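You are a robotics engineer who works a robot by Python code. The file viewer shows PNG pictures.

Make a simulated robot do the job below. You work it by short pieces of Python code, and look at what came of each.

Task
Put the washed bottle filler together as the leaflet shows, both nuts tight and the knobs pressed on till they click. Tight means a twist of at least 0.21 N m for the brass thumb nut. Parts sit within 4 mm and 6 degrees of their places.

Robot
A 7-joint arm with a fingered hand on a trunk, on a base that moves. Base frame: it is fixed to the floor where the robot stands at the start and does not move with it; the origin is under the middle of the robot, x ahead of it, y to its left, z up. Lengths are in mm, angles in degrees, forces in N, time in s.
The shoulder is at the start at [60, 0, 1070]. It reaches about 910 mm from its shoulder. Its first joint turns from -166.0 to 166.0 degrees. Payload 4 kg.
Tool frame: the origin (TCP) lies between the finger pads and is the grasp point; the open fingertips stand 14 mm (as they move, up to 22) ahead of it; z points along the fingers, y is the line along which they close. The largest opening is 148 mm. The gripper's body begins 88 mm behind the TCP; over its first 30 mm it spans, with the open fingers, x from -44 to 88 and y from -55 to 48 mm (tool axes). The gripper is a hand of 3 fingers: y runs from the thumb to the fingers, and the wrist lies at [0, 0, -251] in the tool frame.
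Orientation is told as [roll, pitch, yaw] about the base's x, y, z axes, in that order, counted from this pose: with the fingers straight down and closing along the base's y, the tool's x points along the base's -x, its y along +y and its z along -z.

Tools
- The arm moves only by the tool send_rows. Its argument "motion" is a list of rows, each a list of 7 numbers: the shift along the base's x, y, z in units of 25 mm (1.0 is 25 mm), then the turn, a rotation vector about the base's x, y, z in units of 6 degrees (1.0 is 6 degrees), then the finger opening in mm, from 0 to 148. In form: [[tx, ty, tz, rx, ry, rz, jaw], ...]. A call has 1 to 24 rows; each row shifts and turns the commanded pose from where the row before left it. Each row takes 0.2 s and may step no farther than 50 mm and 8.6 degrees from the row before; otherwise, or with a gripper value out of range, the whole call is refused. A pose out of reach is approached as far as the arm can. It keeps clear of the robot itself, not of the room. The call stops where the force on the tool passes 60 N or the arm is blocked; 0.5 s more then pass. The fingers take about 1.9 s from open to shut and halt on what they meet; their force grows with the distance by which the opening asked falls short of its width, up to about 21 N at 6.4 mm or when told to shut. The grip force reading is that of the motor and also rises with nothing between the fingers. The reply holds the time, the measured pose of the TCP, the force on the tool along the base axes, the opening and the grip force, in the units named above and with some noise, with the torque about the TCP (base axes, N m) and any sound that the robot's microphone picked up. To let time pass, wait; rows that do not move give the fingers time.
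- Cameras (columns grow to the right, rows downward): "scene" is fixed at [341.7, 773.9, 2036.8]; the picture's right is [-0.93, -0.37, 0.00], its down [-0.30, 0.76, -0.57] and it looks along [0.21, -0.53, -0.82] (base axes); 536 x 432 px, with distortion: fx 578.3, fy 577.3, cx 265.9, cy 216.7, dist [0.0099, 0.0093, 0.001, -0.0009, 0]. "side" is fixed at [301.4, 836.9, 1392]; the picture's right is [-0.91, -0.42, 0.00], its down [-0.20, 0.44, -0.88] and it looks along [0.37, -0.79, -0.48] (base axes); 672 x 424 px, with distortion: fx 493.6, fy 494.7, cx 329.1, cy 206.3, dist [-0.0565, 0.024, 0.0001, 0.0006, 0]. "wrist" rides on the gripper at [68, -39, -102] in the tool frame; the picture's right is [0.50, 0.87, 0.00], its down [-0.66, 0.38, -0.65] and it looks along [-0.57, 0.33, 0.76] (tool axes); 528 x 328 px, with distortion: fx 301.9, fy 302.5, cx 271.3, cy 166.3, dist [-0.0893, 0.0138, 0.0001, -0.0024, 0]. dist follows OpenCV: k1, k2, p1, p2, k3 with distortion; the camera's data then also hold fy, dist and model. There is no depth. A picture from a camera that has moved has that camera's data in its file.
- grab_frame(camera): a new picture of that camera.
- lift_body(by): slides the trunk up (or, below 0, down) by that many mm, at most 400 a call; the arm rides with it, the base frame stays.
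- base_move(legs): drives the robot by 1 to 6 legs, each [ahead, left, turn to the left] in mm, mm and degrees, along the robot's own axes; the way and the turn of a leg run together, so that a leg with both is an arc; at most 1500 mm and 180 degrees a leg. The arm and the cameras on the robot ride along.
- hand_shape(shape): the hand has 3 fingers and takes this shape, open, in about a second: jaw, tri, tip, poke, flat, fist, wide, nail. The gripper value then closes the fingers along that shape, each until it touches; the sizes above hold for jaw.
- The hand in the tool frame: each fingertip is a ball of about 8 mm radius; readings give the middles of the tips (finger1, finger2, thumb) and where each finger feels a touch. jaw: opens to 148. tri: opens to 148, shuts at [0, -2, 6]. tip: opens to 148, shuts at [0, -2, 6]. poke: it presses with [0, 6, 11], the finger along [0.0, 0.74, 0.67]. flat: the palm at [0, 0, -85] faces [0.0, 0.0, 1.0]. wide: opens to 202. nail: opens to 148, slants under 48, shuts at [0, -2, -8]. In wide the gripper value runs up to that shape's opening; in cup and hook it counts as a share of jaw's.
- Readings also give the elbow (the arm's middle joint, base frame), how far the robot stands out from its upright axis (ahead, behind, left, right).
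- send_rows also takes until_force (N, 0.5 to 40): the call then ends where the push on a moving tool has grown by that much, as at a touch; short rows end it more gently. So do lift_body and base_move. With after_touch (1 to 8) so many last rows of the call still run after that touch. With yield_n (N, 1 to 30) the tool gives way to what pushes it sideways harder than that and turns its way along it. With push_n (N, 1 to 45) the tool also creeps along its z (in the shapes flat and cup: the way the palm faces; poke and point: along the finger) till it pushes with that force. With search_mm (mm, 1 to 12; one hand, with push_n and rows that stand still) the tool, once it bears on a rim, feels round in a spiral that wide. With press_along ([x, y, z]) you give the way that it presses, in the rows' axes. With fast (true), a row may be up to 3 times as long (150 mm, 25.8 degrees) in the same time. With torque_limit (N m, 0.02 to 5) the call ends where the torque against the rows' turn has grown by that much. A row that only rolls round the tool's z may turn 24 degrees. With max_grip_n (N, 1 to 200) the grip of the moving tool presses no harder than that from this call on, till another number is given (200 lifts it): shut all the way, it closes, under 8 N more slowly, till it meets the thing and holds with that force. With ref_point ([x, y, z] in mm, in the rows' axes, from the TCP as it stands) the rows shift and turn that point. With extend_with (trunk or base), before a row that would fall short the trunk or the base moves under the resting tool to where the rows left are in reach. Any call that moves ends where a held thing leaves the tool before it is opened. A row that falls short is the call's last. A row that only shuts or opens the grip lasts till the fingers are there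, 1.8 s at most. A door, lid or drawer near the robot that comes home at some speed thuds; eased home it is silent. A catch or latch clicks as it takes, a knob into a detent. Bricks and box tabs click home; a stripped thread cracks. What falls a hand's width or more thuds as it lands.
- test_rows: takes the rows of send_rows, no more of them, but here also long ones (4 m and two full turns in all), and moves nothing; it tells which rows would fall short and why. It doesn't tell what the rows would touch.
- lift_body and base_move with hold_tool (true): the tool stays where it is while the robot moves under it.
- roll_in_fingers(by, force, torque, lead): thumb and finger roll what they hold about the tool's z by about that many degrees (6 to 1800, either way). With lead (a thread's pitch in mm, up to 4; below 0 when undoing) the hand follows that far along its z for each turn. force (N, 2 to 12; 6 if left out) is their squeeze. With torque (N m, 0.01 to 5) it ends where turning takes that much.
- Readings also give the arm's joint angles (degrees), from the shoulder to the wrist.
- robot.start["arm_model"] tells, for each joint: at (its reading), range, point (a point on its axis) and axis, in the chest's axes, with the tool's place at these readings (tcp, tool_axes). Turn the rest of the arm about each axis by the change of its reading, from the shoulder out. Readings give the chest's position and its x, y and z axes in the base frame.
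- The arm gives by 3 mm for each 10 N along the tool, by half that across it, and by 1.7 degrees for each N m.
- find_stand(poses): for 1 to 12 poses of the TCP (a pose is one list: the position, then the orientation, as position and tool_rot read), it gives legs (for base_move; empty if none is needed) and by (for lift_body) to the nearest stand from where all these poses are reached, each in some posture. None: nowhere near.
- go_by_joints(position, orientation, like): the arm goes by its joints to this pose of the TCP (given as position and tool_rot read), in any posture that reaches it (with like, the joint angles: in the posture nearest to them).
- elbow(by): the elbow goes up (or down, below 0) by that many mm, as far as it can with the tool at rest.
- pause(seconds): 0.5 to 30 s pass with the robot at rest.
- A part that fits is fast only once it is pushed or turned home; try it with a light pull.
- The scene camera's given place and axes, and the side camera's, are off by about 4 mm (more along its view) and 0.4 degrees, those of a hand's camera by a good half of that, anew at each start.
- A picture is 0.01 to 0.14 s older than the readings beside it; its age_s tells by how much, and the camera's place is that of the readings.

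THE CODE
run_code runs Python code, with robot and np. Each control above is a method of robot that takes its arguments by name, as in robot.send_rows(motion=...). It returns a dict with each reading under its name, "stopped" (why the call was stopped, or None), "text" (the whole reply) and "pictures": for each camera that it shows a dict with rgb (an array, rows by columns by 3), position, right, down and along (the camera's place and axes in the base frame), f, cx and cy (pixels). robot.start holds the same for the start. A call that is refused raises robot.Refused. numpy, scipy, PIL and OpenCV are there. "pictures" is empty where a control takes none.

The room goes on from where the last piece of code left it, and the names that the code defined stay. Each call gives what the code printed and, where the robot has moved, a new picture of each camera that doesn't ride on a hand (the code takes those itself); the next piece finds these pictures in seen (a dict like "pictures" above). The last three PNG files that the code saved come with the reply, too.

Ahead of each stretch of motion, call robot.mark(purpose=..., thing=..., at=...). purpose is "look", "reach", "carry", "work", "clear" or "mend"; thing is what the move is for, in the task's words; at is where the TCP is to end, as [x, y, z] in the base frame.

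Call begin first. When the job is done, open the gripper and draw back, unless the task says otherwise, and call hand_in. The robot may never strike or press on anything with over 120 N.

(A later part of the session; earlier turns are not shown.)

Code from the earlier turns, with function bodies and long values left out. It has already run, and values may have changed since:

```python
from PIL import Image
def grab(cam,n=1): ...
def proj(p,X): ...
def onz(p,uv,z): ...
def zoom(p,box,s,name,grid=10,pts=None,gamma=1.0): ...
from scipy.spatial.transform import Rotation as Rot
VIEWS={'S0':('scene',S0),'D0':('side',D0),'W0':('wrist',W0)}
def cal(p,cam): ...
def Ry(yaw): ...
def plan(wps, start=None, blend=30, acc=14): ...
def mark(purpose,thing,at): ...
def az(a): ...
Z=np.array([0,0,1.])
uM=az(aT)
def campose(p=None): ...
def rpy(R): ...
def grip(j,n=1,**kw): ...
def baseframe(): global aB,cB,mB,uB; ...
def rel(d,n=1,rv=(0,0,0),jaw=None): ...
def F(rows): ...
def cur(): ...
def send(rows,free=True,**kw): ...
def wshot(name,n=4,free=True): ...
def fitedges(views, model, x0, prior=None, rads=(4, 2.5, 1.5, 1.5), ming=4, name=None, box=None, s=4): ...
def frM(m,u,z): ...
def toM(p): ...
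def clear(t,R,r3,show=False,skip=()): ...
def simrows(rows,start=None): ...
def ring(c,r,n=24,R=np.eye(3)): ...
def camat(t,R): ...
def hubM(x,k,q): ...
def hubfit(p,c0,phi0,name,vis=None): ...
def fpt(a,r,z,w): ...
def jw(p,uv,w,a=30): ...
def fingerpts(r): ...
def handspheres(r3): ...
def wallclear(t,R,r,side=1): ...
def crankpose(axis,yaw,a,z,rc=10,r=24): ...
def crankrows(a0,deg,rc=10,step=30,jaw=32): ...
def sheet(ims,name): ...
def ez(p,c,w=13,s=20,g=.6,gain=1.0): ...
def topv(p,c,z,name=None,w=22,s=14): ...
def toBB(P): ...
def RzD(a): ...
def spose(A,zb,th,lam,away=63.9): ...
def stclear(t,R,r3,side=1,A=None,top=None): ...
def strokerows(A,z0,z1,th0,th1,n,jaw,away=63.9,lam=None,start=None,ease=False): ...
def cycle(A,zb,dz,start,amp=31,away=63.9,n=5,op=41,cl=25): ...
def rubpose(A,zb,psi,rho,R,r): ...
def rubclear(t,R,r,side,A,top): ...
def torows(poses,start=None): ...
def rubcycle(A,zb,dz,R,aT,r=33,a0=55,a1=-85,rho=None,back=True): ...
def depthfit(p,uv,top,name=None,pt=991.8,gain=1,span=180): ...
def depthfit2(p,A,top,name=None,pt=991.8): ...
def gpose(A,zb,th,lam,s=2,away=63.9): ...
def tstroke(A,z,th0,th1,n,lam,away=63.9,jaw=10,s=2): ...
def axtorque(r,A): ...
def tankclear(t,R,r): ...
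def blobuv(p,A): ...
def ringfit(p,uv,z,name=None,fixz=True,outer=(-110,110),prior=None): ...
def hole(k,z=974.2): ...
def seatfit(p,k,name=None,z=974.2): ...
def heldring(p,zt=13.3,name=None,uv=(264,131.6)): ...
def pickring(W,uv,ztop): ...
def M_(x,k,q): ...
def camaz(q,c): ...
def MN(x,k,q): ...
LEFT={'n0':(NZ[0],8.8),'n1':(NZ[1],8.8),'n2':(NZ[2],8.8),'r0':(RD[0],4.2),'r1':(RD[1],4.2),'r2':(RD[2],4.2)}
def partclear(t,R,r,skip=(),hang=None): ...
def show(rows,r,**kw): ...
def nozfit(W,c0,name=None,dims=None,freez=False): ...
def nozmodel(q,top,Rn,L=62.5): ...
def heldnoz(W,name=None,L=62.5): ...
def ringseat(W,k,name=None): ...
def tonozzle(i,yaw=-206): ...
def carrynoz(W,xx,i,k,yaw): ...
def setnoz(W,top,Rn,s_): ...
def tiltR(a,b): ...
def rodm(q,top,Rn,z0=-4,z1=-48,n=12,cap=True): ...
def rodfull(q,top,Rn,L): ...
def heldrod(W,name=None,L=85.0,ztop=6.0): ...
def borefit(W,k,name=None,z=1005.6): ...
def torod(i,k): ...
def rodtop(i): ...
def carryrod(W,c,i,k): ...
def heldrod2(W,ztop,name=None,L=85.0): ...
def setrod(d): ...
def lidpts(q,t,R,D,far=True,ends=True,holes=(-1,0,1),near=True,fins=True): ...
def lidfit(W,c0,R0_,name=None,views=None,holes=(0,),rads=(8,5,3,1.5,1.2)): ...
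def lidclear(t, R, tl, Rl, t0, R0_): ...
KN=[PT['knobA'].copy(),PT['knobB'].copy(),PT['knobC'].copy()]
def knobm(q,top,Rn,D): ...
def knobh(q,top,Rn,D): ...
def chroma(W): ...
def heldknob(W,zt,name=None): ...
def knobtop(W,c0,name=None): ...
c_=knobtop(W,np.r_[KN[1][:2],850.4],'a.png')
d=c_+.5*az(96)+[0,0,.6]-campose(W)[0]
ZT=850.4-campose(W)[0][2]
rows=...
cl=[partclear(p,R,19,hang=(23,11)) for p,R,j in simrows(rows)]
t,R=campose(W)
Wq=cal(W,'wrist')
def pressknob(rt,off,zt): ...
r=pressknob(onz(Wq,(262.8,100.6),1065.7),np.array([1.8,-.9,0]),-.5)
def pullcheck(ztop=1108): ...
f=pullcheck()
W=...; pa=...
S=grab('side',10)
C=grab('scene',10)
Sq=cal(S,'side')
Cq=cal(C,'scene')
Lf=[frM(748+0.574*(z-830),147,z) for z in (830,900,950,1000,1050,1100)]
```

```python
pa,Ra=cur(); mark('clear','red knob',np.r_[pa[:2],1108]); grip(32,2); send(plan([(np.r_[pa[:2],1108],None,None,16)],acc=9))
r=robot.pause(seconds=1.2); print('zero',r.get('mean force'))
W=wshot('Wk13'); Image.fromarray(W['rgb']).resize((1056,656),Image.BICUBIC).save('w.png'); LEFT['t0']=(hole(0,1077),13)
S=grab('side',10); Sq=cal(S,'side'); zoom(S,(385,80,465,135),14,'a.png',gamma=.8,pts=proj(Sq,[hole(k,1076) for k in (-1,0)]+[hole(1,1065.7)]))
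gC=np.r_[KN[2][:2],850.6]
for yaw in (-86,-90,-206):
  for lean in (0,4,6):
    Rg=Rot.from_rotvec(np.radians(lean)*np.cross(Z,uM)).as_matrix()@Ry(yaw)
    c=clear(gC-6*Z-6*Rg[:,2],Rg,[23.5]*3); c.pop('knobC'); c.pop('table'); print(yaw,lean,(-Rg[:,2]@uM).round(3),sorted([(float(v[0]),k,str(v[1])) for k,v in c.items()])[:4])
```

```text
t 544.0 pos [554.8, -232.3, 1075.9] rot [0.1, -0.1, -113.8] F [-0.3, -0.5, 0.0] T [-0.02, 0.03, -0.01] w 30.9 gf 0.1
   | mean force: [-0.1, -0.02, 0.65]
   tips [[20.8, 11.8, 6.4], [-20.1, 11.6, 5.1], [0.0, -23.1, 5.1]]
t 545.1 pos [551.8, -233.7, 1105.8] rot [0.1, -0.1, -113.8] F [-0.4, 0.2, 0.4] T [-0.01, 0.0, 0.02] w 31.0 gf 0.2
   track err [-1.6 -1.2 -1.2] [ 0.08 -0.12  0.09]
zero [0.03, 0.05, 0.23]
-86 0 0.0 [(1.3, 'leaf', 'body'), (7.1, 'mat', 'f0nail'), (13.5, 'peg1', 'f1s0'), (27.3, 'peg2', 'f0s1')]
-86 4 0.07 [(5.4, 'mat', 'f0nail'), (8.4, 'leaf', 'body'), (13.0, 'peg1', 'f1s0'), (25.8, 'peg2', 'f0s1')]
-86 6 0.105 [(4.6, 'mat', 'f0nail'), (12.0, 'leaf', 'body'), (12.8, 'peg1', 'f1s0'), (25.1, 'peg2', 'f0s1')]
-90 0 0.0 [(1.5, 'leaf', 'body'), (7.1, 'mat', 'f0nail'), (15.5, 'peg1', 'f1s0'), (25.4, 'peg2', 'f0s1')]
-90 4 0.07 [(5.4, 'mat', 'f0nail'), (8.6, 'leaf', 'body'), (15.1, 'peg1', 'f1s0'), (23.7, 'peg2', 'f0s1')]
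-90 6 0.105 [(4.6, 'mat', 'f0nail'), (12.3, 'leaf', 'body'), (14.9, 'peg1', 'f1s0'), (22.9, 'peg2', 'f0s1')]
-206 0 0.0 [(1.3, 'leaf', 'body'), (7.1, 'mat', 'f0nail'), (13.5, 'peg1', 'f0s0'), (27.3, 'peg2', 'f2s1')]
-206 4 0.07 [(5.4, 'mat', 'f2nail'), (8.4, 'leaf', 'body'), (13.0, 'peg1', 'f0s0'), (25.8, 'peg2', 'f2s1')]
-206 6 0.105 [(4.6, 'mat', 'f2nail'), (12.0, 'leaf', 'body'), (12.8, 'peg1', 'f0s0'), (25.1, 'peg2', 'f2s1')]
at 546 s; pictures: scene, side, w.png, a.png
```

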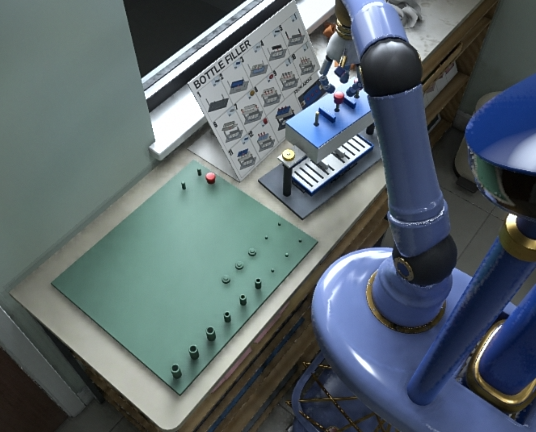

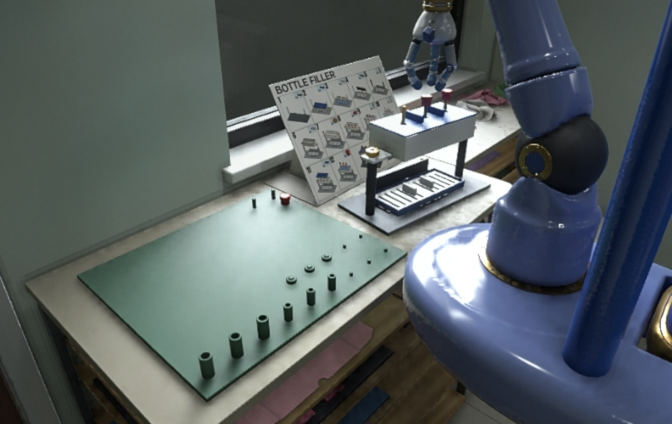

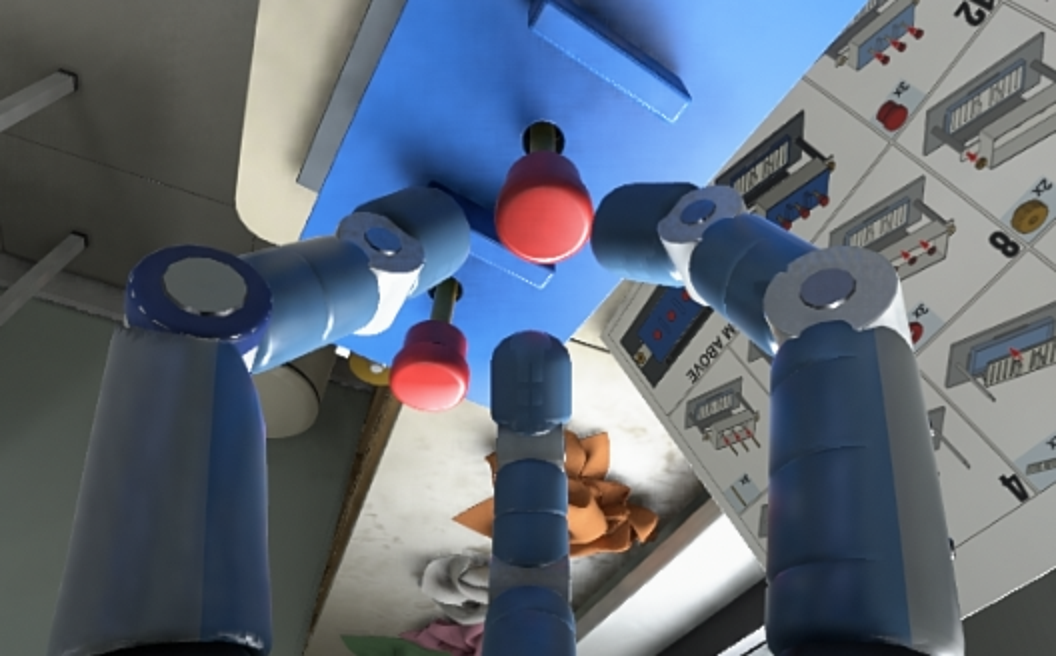

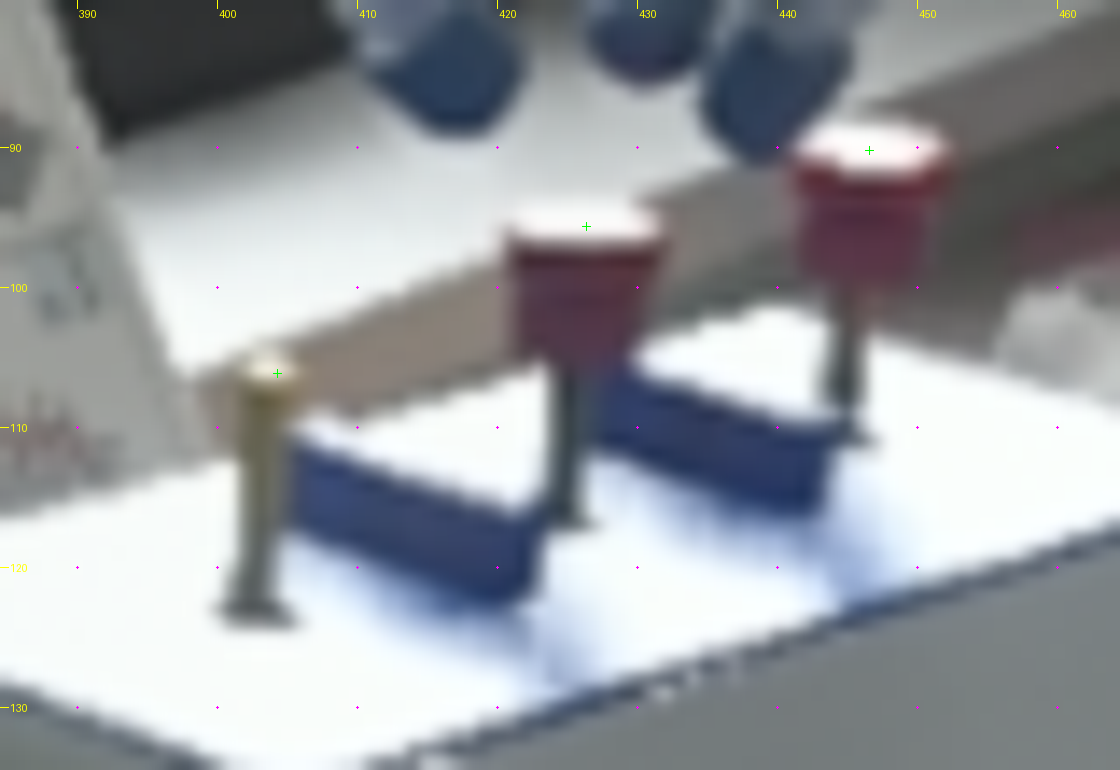

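```python
Rg=Rot.from_rotvec(np.radians(4.5)*np.cross(Z,uM)).as_matrix()@Ry(-91); ax=-Rg[:,2]
gC=np.r_[KN[2][:2],850.4-5.2]+6*ax; hov=gC+35*ax
pa,Ra=cur()
rows=plan([(np.r_[pa[:2],1110]+20*uB,None,None,35),(np.array([655,-95,1100.]),-104,None,47),(np.array([770,-5,1020.]),Rg,None,47),(hov+45*ax+6*uM,Rg,32,38),(hov,Rg,32,22)],acc=12)
for p,R,j in simrows(rows)+[(gC+s*ax,Rg,32) for s in (25,15,5,0)]:
    c=clear(p,R,[24]*3); c.pop('knobC'); c.pop('mat'); c.pop('table'); k=min(c,key=lambda k:c[k][0]); print(p.round(0),rpy(R).round(0),partclear(p,R,24),k,c[k][0],c[k][1])
print(robot.test_rows(motion=F(rows+rel(-37*ax))[:24])['text'])
```

```text
[ 559. -222. 1109.] [   0.   -0. -114.] ('t0', 16.7) leaf 240.6 f0s0
[ 572. -203. 1109.] [   0.   -0. -113.] ('t0', 16.7) leaf 235.4 f0s0
[ 593. -175. 1107.] [   0.   -0. -111.] ('t1', 27.3) leaf 225.0 f0s0
[ 620. -141. 1104.] [   0.   -0. -108.] ('t1', 35.3) leaf 211.9 f0s0
[ 648. -105. 1100.] [   0.   -0. -105.] ('tank', 62.7) leaf 194.5 f1s0
[ 679.  -76. 1083.] [  -0.   -1. -101.] ('tank', 70.0) leaf 166.8 f1s0
[ 710.  -52. 1062.] [ -0.  -2. -98.] ('post', 70.3) leaf 135.0 f1s0
[ 742.  -27. 1040.] [ -1.  -3. -94.] ('post', 86.4) leaf 105.2 f1s0
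[ 771.  -11. 1016.] [ -1.  -4. -91.] ('post', 103.5) leaf 83.1 f1s0
[793. -19. 988.] [ -1.  -4. -91.] ('post', 108.8) leaf 55.6 f1s0
[812. -31. 959.] [ -1.  -4. -91.] ('post', 114.5) leaf 29.6 f1s2
[827. -41. 935.] [ -1.  -4. -91.] ('post', 124.0) leaf 19.2 f1s2
[831. -47. 915.] [ -1.  -4. -91.] ('post', 126.0) leaf 18.9 f1s2
[830. -51. 895.] [ -1.  -4. -91.] ('post', 124.0) leaf 18.9 f1s2
[829. -53. 886.] [ -1.  -4. -91.] ('post', 122.9) leaf 17.3 body
[829. -53. 876.] [ -1.  -4. -91.] ('post', 122.5) leaf 14.3 body
[829. -54. 866.] [ -1.  -4. -91.] ('post', 122.1) leaf 12.1 body
[829. -55. 856.] [ -1.  -4. -91.] ('post', 121.7) leaf 11.1 body
[828. -55. 851.] [ -1.  -4. -91.] ('post', 121.5) leaf 9.8 body
every row is in reach
fingertips at the last pose, as now bent (base frame): [[841.0, -35.0, 840.0], [840.0, -77.0, 843.0], [805.0, -56.0, 843.0]]
at 546 s; pictures: scene, side
```

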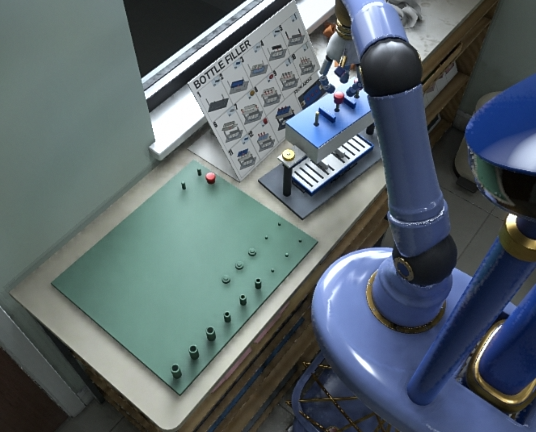

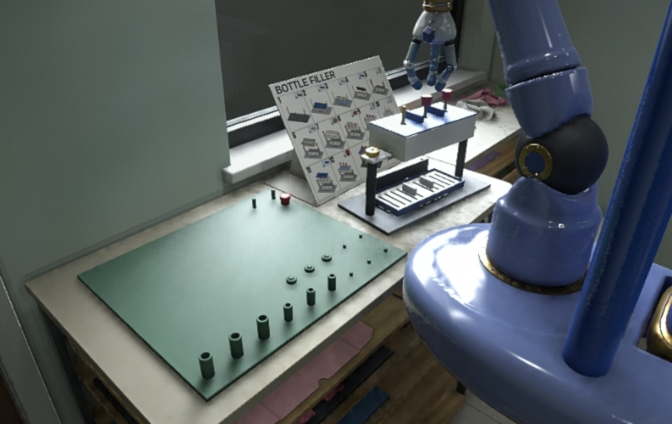

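```python
rows=plan([(np.r_[pa[:2],1110]+20*uB,None,None,35),(np.array([655,-90,1100.]),-104,None,47),(np.array([772,5,1020.]),Rg,None,47),(hov+45*ax+11*uM,Rg,32,36),(hov,Rg,32,20)],acc=12)
mark('reach','red knob',gC); r=send(rows)
W=wshot('Wk20'); c_=knobtop(W,np.r_[KN[2][:2],850.4],'a.png'); print(c_,rpy(campose(W)[1])); Image.fromarray(W['rgb']).resize((1056,656),Image.BICUBIC).save('w.png')
```

```text
t 549.9 pos [830.5, -52.2, 884.3] rot [-1.2, -4.1, -91.3] F [0.5, 0.2, 0.1] T [0.03, -0.05, 0.0] w 31.0 gf 0.1
   track err [ 0.4  0.2 -1.9] [ 0.    0.29 -0.38]
fit [828.5 -56. ] sd [0.07 0.07] n 30 med 0.09 out 0
[ -1.08356938  -3.56078553 -34.24377978]
[828.50326854 -55.997588   850.4       ] [ -1.28007736  -4.02390846 -91.33189584]
at 550 s; pictures: scene, side, a.png, w.png
```

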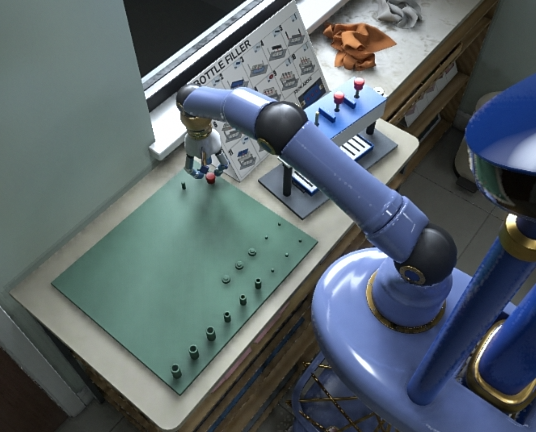

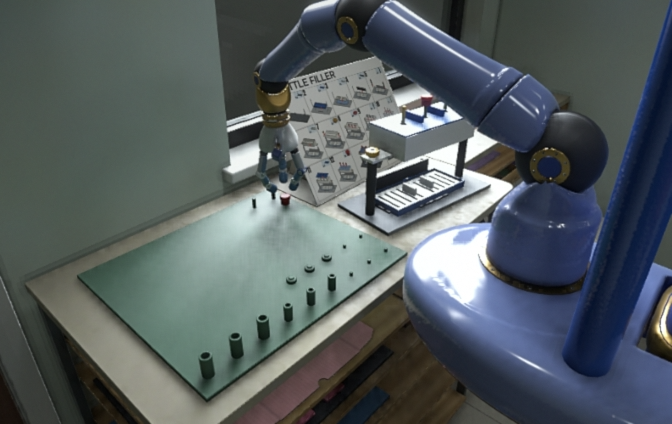

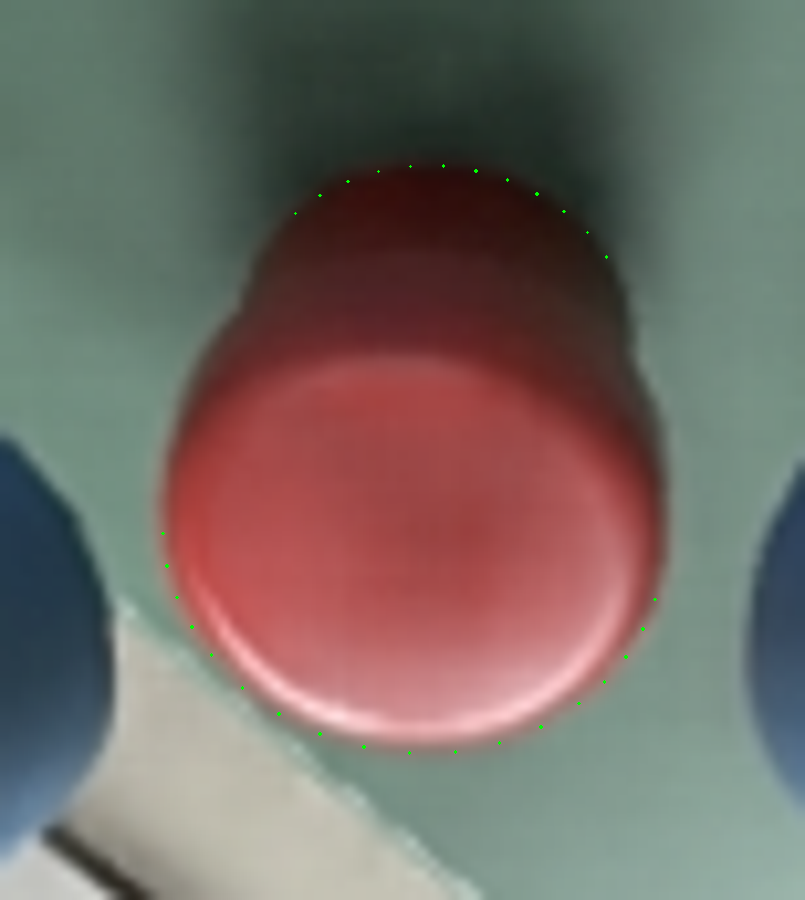

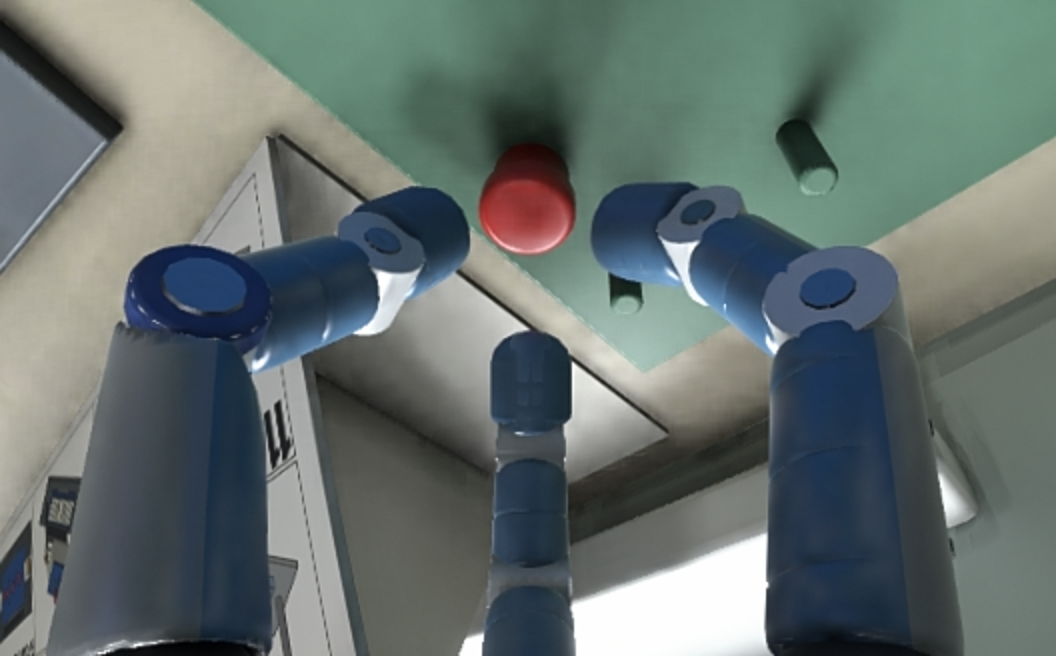

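```python
t,R=campose(W); ax=-R[:,2]; g=c_+.5*az(119)-5.2*Z+6*ax; d=g-t; pa,Ra=cur(); mark('reach','red knob',pa+d)
r=send(plan([(pa+d,None,None,14)],acc=9),free=False); print(r['ft_force'])
r=grip(8,3,max_grip_n=14); print(r.get('touch'),r['grip_width'],r['ft_force'])
W=wshot('Wk21',free=False); zoom(W,(215,85,315,190),7,'a.png',gamma=.7); t1,R1=campose(W); print(t1,850.4-t1[2])
assert all(x is not None for x in r['touch'])
pa,Ra=cur(); mark('carry','red knob',hole(1,1075))
rows=plan([(pa+40*ax,None,None,20),(pa+85*ax+10*uM,None,None,36),(np.array([765,0,1030.]),None,None,47),(np.array([650,-100,1118.]),None,None,47),(hole(1,1120)+8*uB+5*mB,None,None,40),(hole(1,1113),None,None,20)],acc=11)
for p,R,j in simrows(rows):
    c=clear(p,R,[19]*3); c.pop('knobC'); c.pop('mat'); c.pop('table'); k=min(c,key=lambda k:c[k][0]); print(p.round(0),partclear(p,R,19,hang=(23,11)),k,c[k][0],c[k][1])
```

```text
t 551.2 pos [828.6, -55.1, 850.8] rot [-1.2, -4.1, -91.4] F [0.4, 1.3, -1.0] T [-0.02, 0.01, 0.0] w 31.0 gf 0.1
[0.4, 1.3, -1.0]
t 552.4 pos [828.5, -55.3, 850.9] rot [-1.2, -4.1, -91.4] F [0.3, 0.2, -0.2] T [-0.02, -0.04, 0.01] w 22.0 gf 13.8
   | mean force: [-0.09, 0.24, 0.58]
   | touch: [[11.5, 5.9, 6.9], [-10.2, 6.4, 6.0], [0.3, -11.9, 5.9]]
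   tips [[16.2, 9.2, 5.5], [-14.7, 8.7, 4.6], [0.0, -16.2, 5.4]]
[[11.5, 5.9, 6.9], [-10.2, 6.4, 6.0], [0.3, -11.9, 5.9]] 22.0 [0.3, 0.2, -0.2]
[828.82076158 -55.95810506 851.34600651] -0.9460065147989098
[828. -54. 863.] ('post', 124.3) leaf 11.3 body
[829. -53. 881.] ('post', 125.1) leaf 15.6 body
[830. -50. 901.] ('post', 127.1) leaf 19.5 f1s2
[831. -42. 928.] ('post', 130.1) leaf 21.8 f1s2
[816. -30. 960.] ('post', 121.0) leaf 32.6 f1s2
[791. -15. 994.] ('post', 113.5) leaf 64.5 f1s2
[ 765.   -7. 1028.] ('post', 108.4) leaf 98.2 f1s0
[ 734.  -27. 1053.] ('post', 92.4) leaf 119.3 f1s0
[ 705.  -52. 1076.] ('post', 80.9) leaf 145.7 f1s0
[ 676.  -77. 1098.] ('tank', 82.9) leaf 174.4 f1s0
[ 648. -103. 1115.] ('t1', 75.8) leaf 199.2 f1s0
[ 624. -131. 1119.] ('t1', 49.7) leaf 214.2 f1s0
[ 605. -152. 1120.] ('t1', 34.4) leaf 224.2 f1s0
[ 593. -166. 1118.] ('t1', 29.0) leaf 230.1 f1s0
[ 587. -169. 1113.] ('t1', 24.0) leaf 231.6 f1s0
at 552 s; pictures: scene, side, a.png
```

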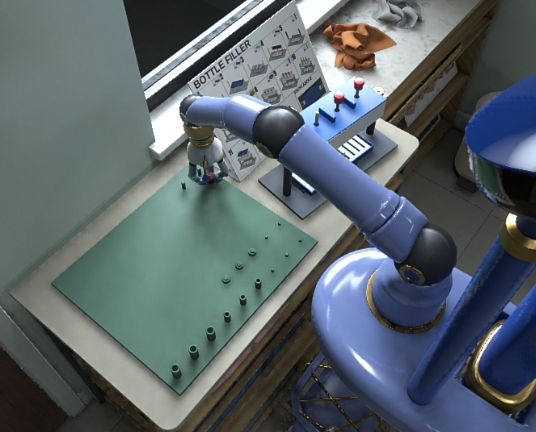

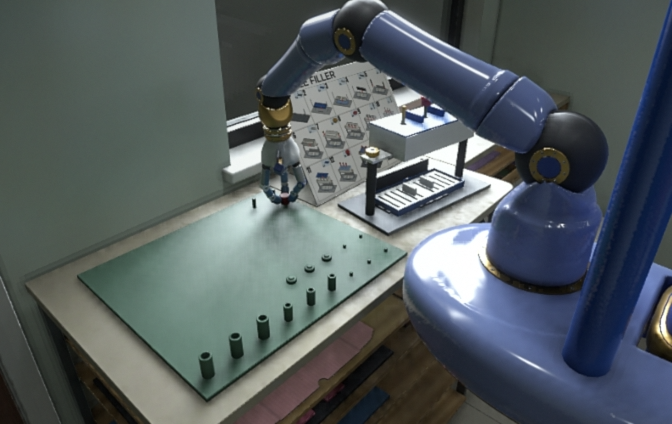

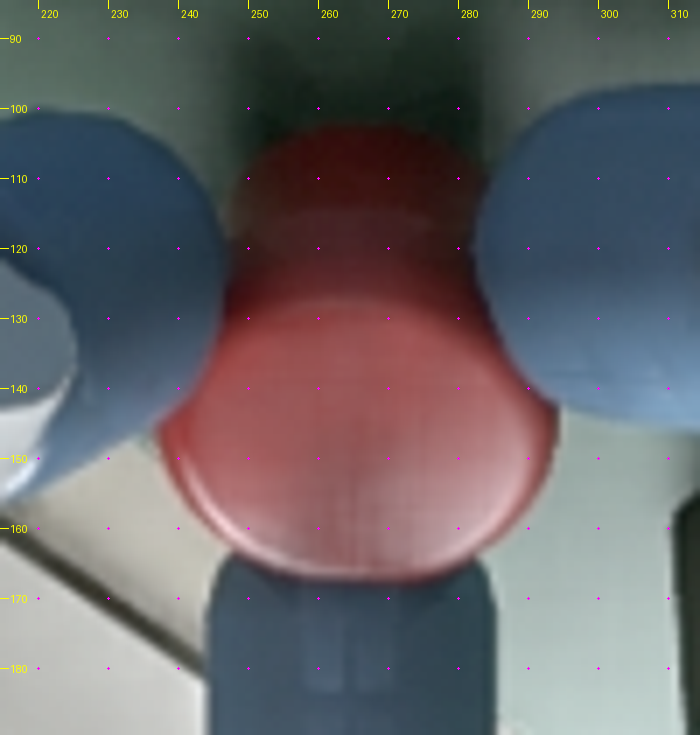

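```python
Ru=Ry(-100)
rows=plan([(pa+40*ax,None,None,20),(pa+85*ax+10*uM,None,None,36),(np.array([765,0,1030.]),None,None,47),(np.array([650,-100,1118.]),Ru,None,47),(hole(1,1120)+8*uB+5*mB,Ru,None,40),(hole(1,1113),Ru,None,20)],acc=11)
r=send(rows); print(r.get('touch'),r['fingertips'])
W=wshot('Wk22'); t,R=campose(W); Wq=cal(W,'wrist'); print(rpy(R))
zoom(W,(215,45,315,180),7,'w.png',gamma=.8,pts=proj(Wq,[hole(1,1065.7),hole(1,1027)]));
def knobraw(W,zt,name=None):
    t,R=campose(W); q=cal(W,'wrist'); q['rgbf']=W['rgbf']; c0=onz(q,(265,148),t[2]+zt)
    x=fitedges([q],lambda x,k,q: knobh(q,np.r_[x[:2],c0[2]],tiltR(x[2],x[3]),[12.75,11.1,22.1]),[*c0[:2],0,0],prior=[3,3,5,5],rads=(3,2,1.5,1.2),name=name)
    top=np.r_[x[:2],c0[2]]; Rn=tiltR(x[2],x[3]); bot=top-22.1*Rn[:,2]; print('tool-frame top',(R.T@(top-t)).round(1),'bottom',(R.T@(bot-t)).round(1)); return top,bot
for nm,zt in (('Wk3',.74),('Wk12',-.5),('Wk22',-.8)): top,bot=knobraw(VIEWS[nm][1],zt,'a.png')
```

```text
t 555.8 pos [586.8, -168.6, 1111.6] rot [-0.1, -0.2, -99.9] F [1.0, 0.2, 0.1] T [-0.04, 0.03, 0.01] w 22.0 gf 14.2
   | touch: [[12.3, 6.1, 5.9], [-10.2, 7.6, 6.6], [0.5, -12.3, 6.0]]
   track err [-0.7 -0.8 -1.3] [-0.09 -0.15  0.09]
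[[12.3, 6.1, 5.9], [-10.2, 7.6, 6.6], [0.5, -12.3, 6.0]] [[15.9, 8.4, 4.5], [-14.7, 8.7, 4.6], [0.0, -16.2, 5.4]]
[ -0.08590868  -0.14677199 -99.91301805]
fit [ 525.32 -292.74   -5.29   -0.36] sd [0.13 0.22 0.8  0.65] n 30 med 0.15 out 0
tool-frame top [ 0.1 -0.2 -0.7] bottom [-1.7  0.7 21.3]
fit [ 557.24 -230.91   -3.8    -2.19] sd [0.18 0.22 0.83 0.82] n 30 med 0.17 out 0
tool-frame top [0.5 1.2 0.5] bottom [-0.5  2.5 22.5]
fit [ 586.69 -169.6    -3.07   -4.68] sd [0.2  0.25 0.89 0.81] n 30 med 0.19 out 0
tool-frame top [0.3 0.3 0.8] bottom [-0.5  2.3 22.8]
at 556 s; pictures: scene, side, w.png, a.png
```

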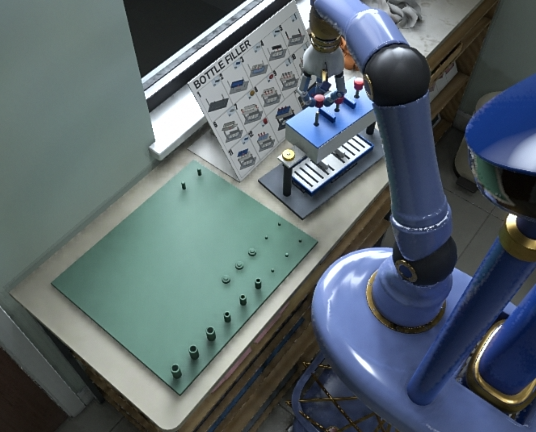

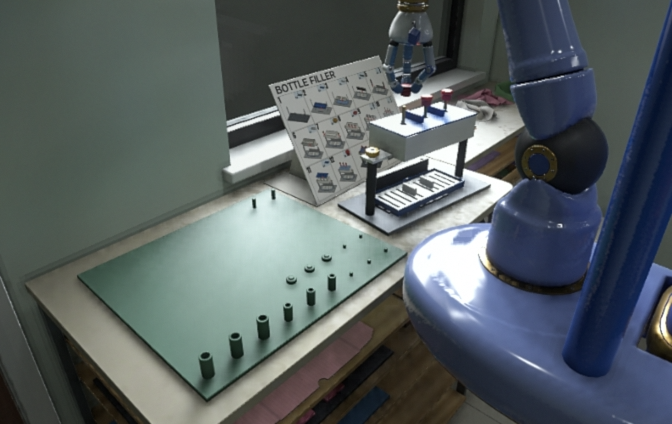

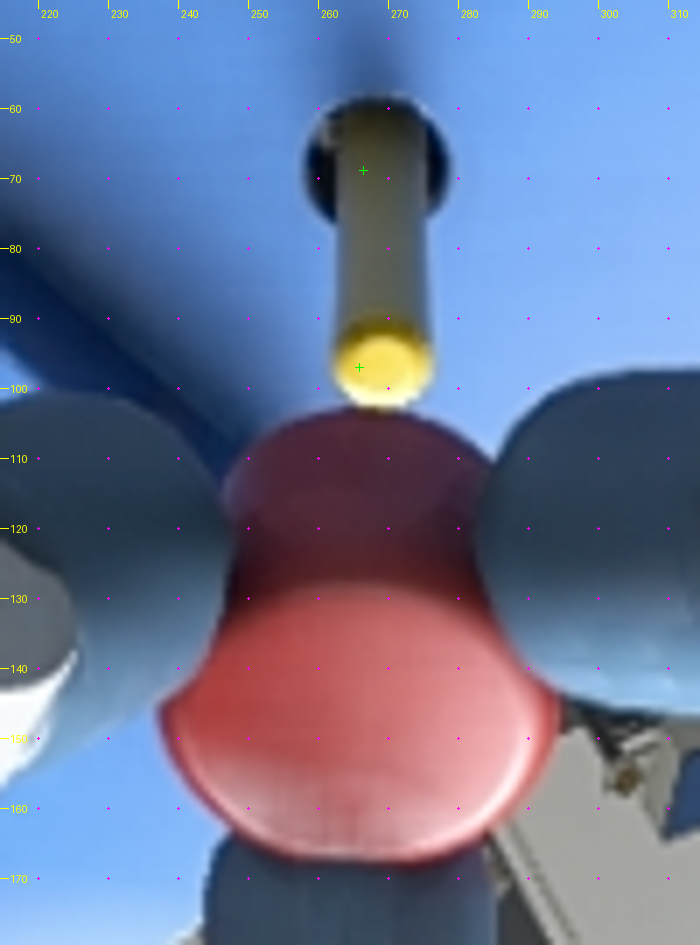

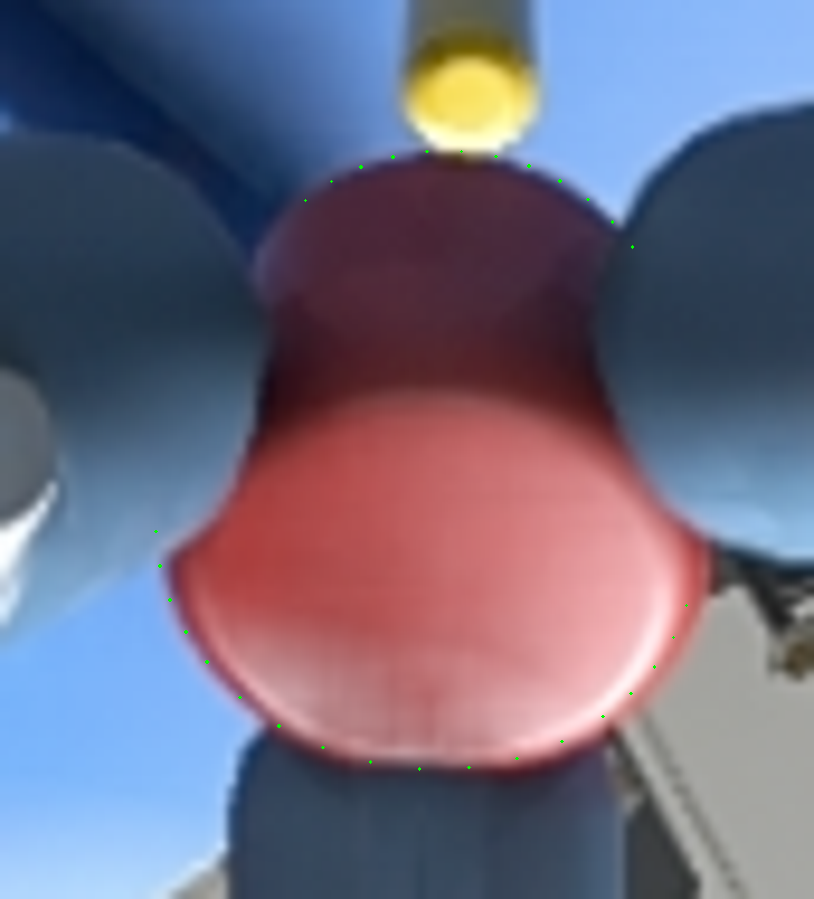

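```python
r=pressknob(onz(Wq,(269.2,97.2),1065.7),1.65*az(20)-1.0*az(110),-.8)
```

```text
[ 588.75588004 -168.76202905 1065.7       ] [  0.47106381   1.47642249 -19.88873822]
t 556.7 pos [586.8, -169.0, 1091.8] rot [-0.1, -0.2, -99.9] F [0.3, 0.8, 0.2] T [-0.01, -0.02, 0.0] w 22.0 gf 13.6
   | touch: [[12.3, 6.2, 5.6], [-10.4, 7.4, 6.7], [-0.5, -11.6, 5.8]]
t 557.9 pos [587.3, -167.5, 1080.0] rot [-0.1, -0.3, -99.9] F [0.0, 0.3, -0.8] T [-0.02, -0.02, -0.02] w 22.0 gf 14.3
   | touch: [[11.7, 6.8, 6.1], [-10.5, 7.2, 6.2], [-0.4, -12.6, 5.6]]
   track err [-0.1  0.4 -0.9] [-0.05 -0.15  0.07]
t 560.1 pos [588.6, -168.2, 1076.4] rot [-0.2, -0.3, -99.9] F [0.5, -0.3, 3.4] T [-0.06, 0.01, -0.01] w 22.4 gf 13.9
   | touch: [[12.3, 6.1, 6.4], [-9.9, 7.1, 5.5], [0.2, -12.8, 6.2]]
   | heard: snap
   | stopped in row 8: the force on the tool changed by as much as was asked; the commanded pose now lies on the row's line, as far along as the tool got
[ 587.74629692 -168.73797276 1076.34245088]
at 560 s; pictures: scene, side, a.png, w.png
```

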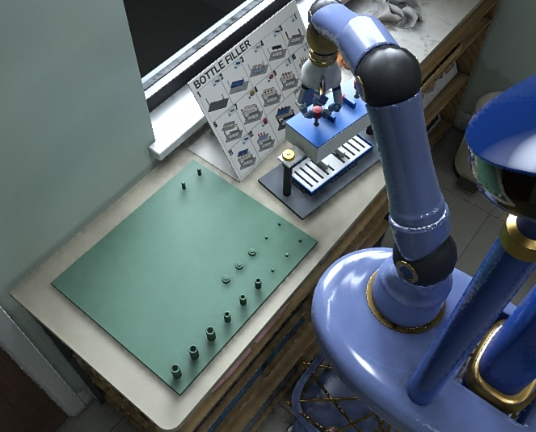

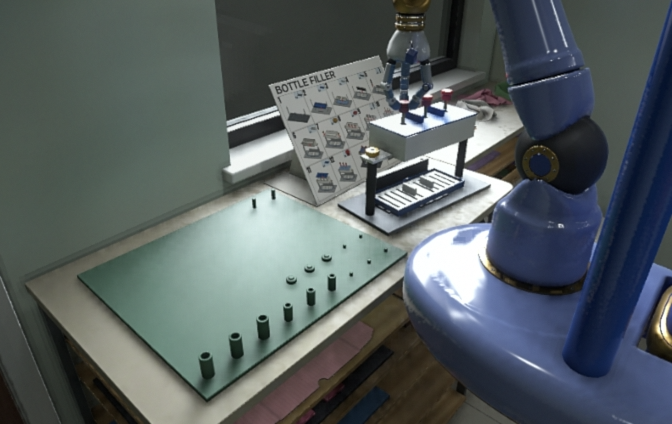

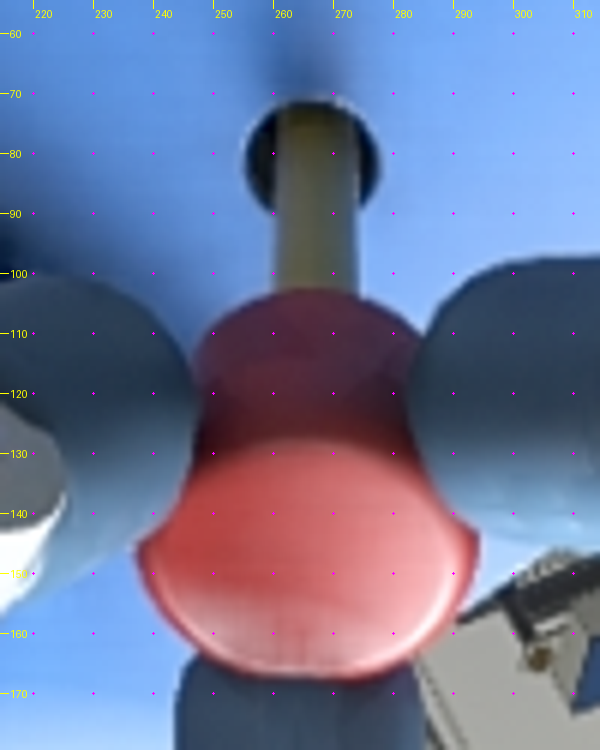

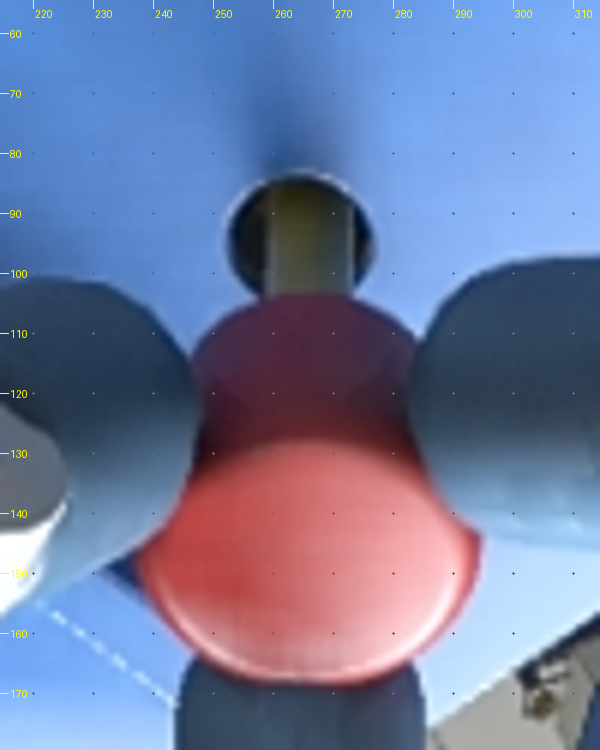

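```python
pa,Ra=cur(); mark('work','red knob',pa+6*Z)
send(rel([-.6,-1.0,6],2),free=False)
r=robot.pause(seconds=1.2); print('pull',r.get('mean force'))
mark('work','red knob',pa+Z); r=send(rel([0,0,-5.2],3),free=False)
pa,Ra=cur(); mark('clear','red knob',np.r_[pa[:2],1112]); grip(33,2); send(plan([(np.r_[pa[:2],1112],None,None,16)],acc=9))
r=robot.pause(seconds=1.0); print('zero',r.get('mean force'))
W=wshot('Wk23'); Image.fromarray(W['rgb']).resize((1056,656),Image.BICUBIC).save('w.png'); LEFT['t1']=(hole(1,1077),13)
c_=knobtop(W,hole(1,1076.2)); print(toBB(c_)-[0,69.84,0])
```

```text
t 560.7 pos [586.4, -169.6, 1081.8] rot [-0.1, -0.3, -99.9] F [0.0, -0.3, -0.7] T [-0.06, -0.01, 0.0] w 22.0 gf 13.8
   | touch: [[12.0, 5.5, 5.8], [-10.0, 7.0, 5.6], [0.4, -11.6, 5.8]]
pull [-0.1, 0.02, -0.32]
t 562.8 pos [586.5, -168.6, 1076.7] rot [-0.2, -0.3, -99.9] F [-0.1, -0.6, 1.0] T [-0.05, 0.01, -0.01] w 22.0 gf 13.9
   | touch: [[12.5, 6.0, 6.4], [-10.0, 6.3, 6.3], [-0.1, -12.3, 5.9]]
t 564.2 pos [586.6, -168.6, 1076.8] rot [-0.1, -0.2, -99.9] F [0.8, 0.6, -1.0] T [0.01, -0.01, 0.01] w 32.8 gf 0.0
   | mean force: [-0.05, -0.17, 0.23]
   tips [[20.5, 11.4, 5.5], [-21.2, 11.9, 6.0], [-0.1, -24.3, 4.9]]
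t 565.4 pos [587.4, -169.2, 1110.5] rot [-0.1, -0.3, -99.9] F [-0.3, -0.3, -0.2] T [-0.01, 0.0, 0.06] w 31.9 gf 0.1
   track err [ 0.2 -0.1 -1.1] [-0.04 -0.18  0.01]
zero [0.09, -0.13, -0.04]
fit [ 587.72 -168.94] sd [0.1  0.08] n 30 med 0.29 out 0
[  1.04402248   0.05130098 -34.89446166]
[   0.05725583    0.15202988 1076.2       ]
at 566 s; pictures: scene, side, w.png
```

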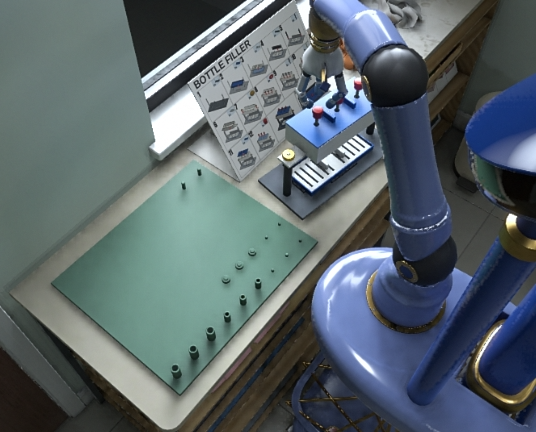

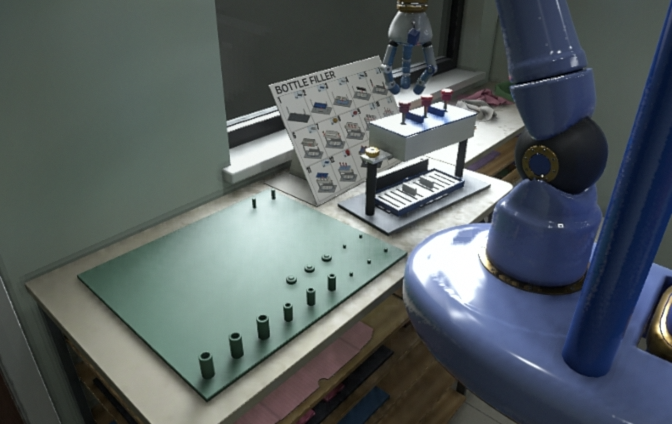

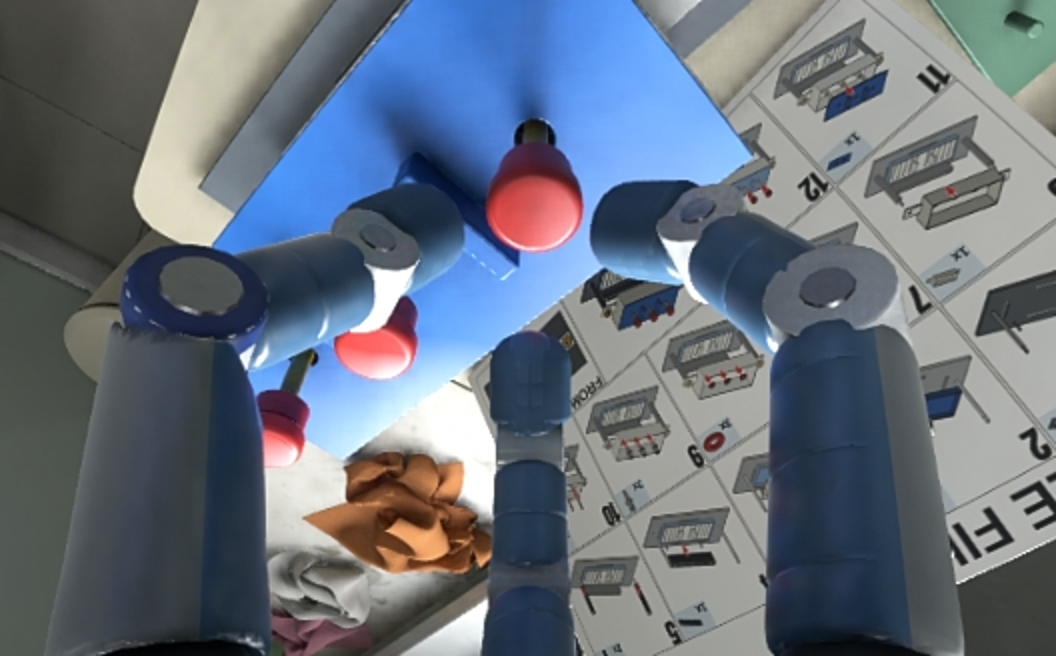

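```python
pa,Ra=cur(); end=np.array([620,200,1130.]); mark('clear','bottle filler',end)
rows=plan([(pa+[2,15,22],None,45,30),(end,None,110,45)],acc=11)
print(min(partclear(p,R,j/2+8)[1] for p,R,j in simrows(rows))); r=send(rows)
S=grab('side',10); C=grab('scene',10); Sq=cal(S,'side'); Cq=cal(C,'scene'); Sq['rgbf']=S['rgbf']; Cq['rgbf']=C['rgbf']
zoom(S,(330,75,505,240),6,'a.png',grid=0,gamma=.8,pts=proj(Sq,[hole(k,1076) for k in (-1,0,1)]))
zoom(C,(250,65,410,225),6,'b.png',grid=0,gamma=.8,pts=proj(Cq,[hole(k,1076) for k in (-1,0,1)]))
W=wshot('Wend'); Image.fromarray(W['rgb']).resize((1056,656),Image.BICUBIC).save('w.png')
```

```text
29.7
t 569.3 pos [619.8, 200.1, 1128.4] rot [-0.1, -0.3, -99.9] F [-0.2, 0.0, -0.2] T [0.01, -0.02, 0.03] w 105.9 gf 0.0
   track err [-0.2 -0.7 -1.4] [-0.02 -0.14  0.08]
at 569 s; pictures: scene, side, a.png, b.png, w.png
```

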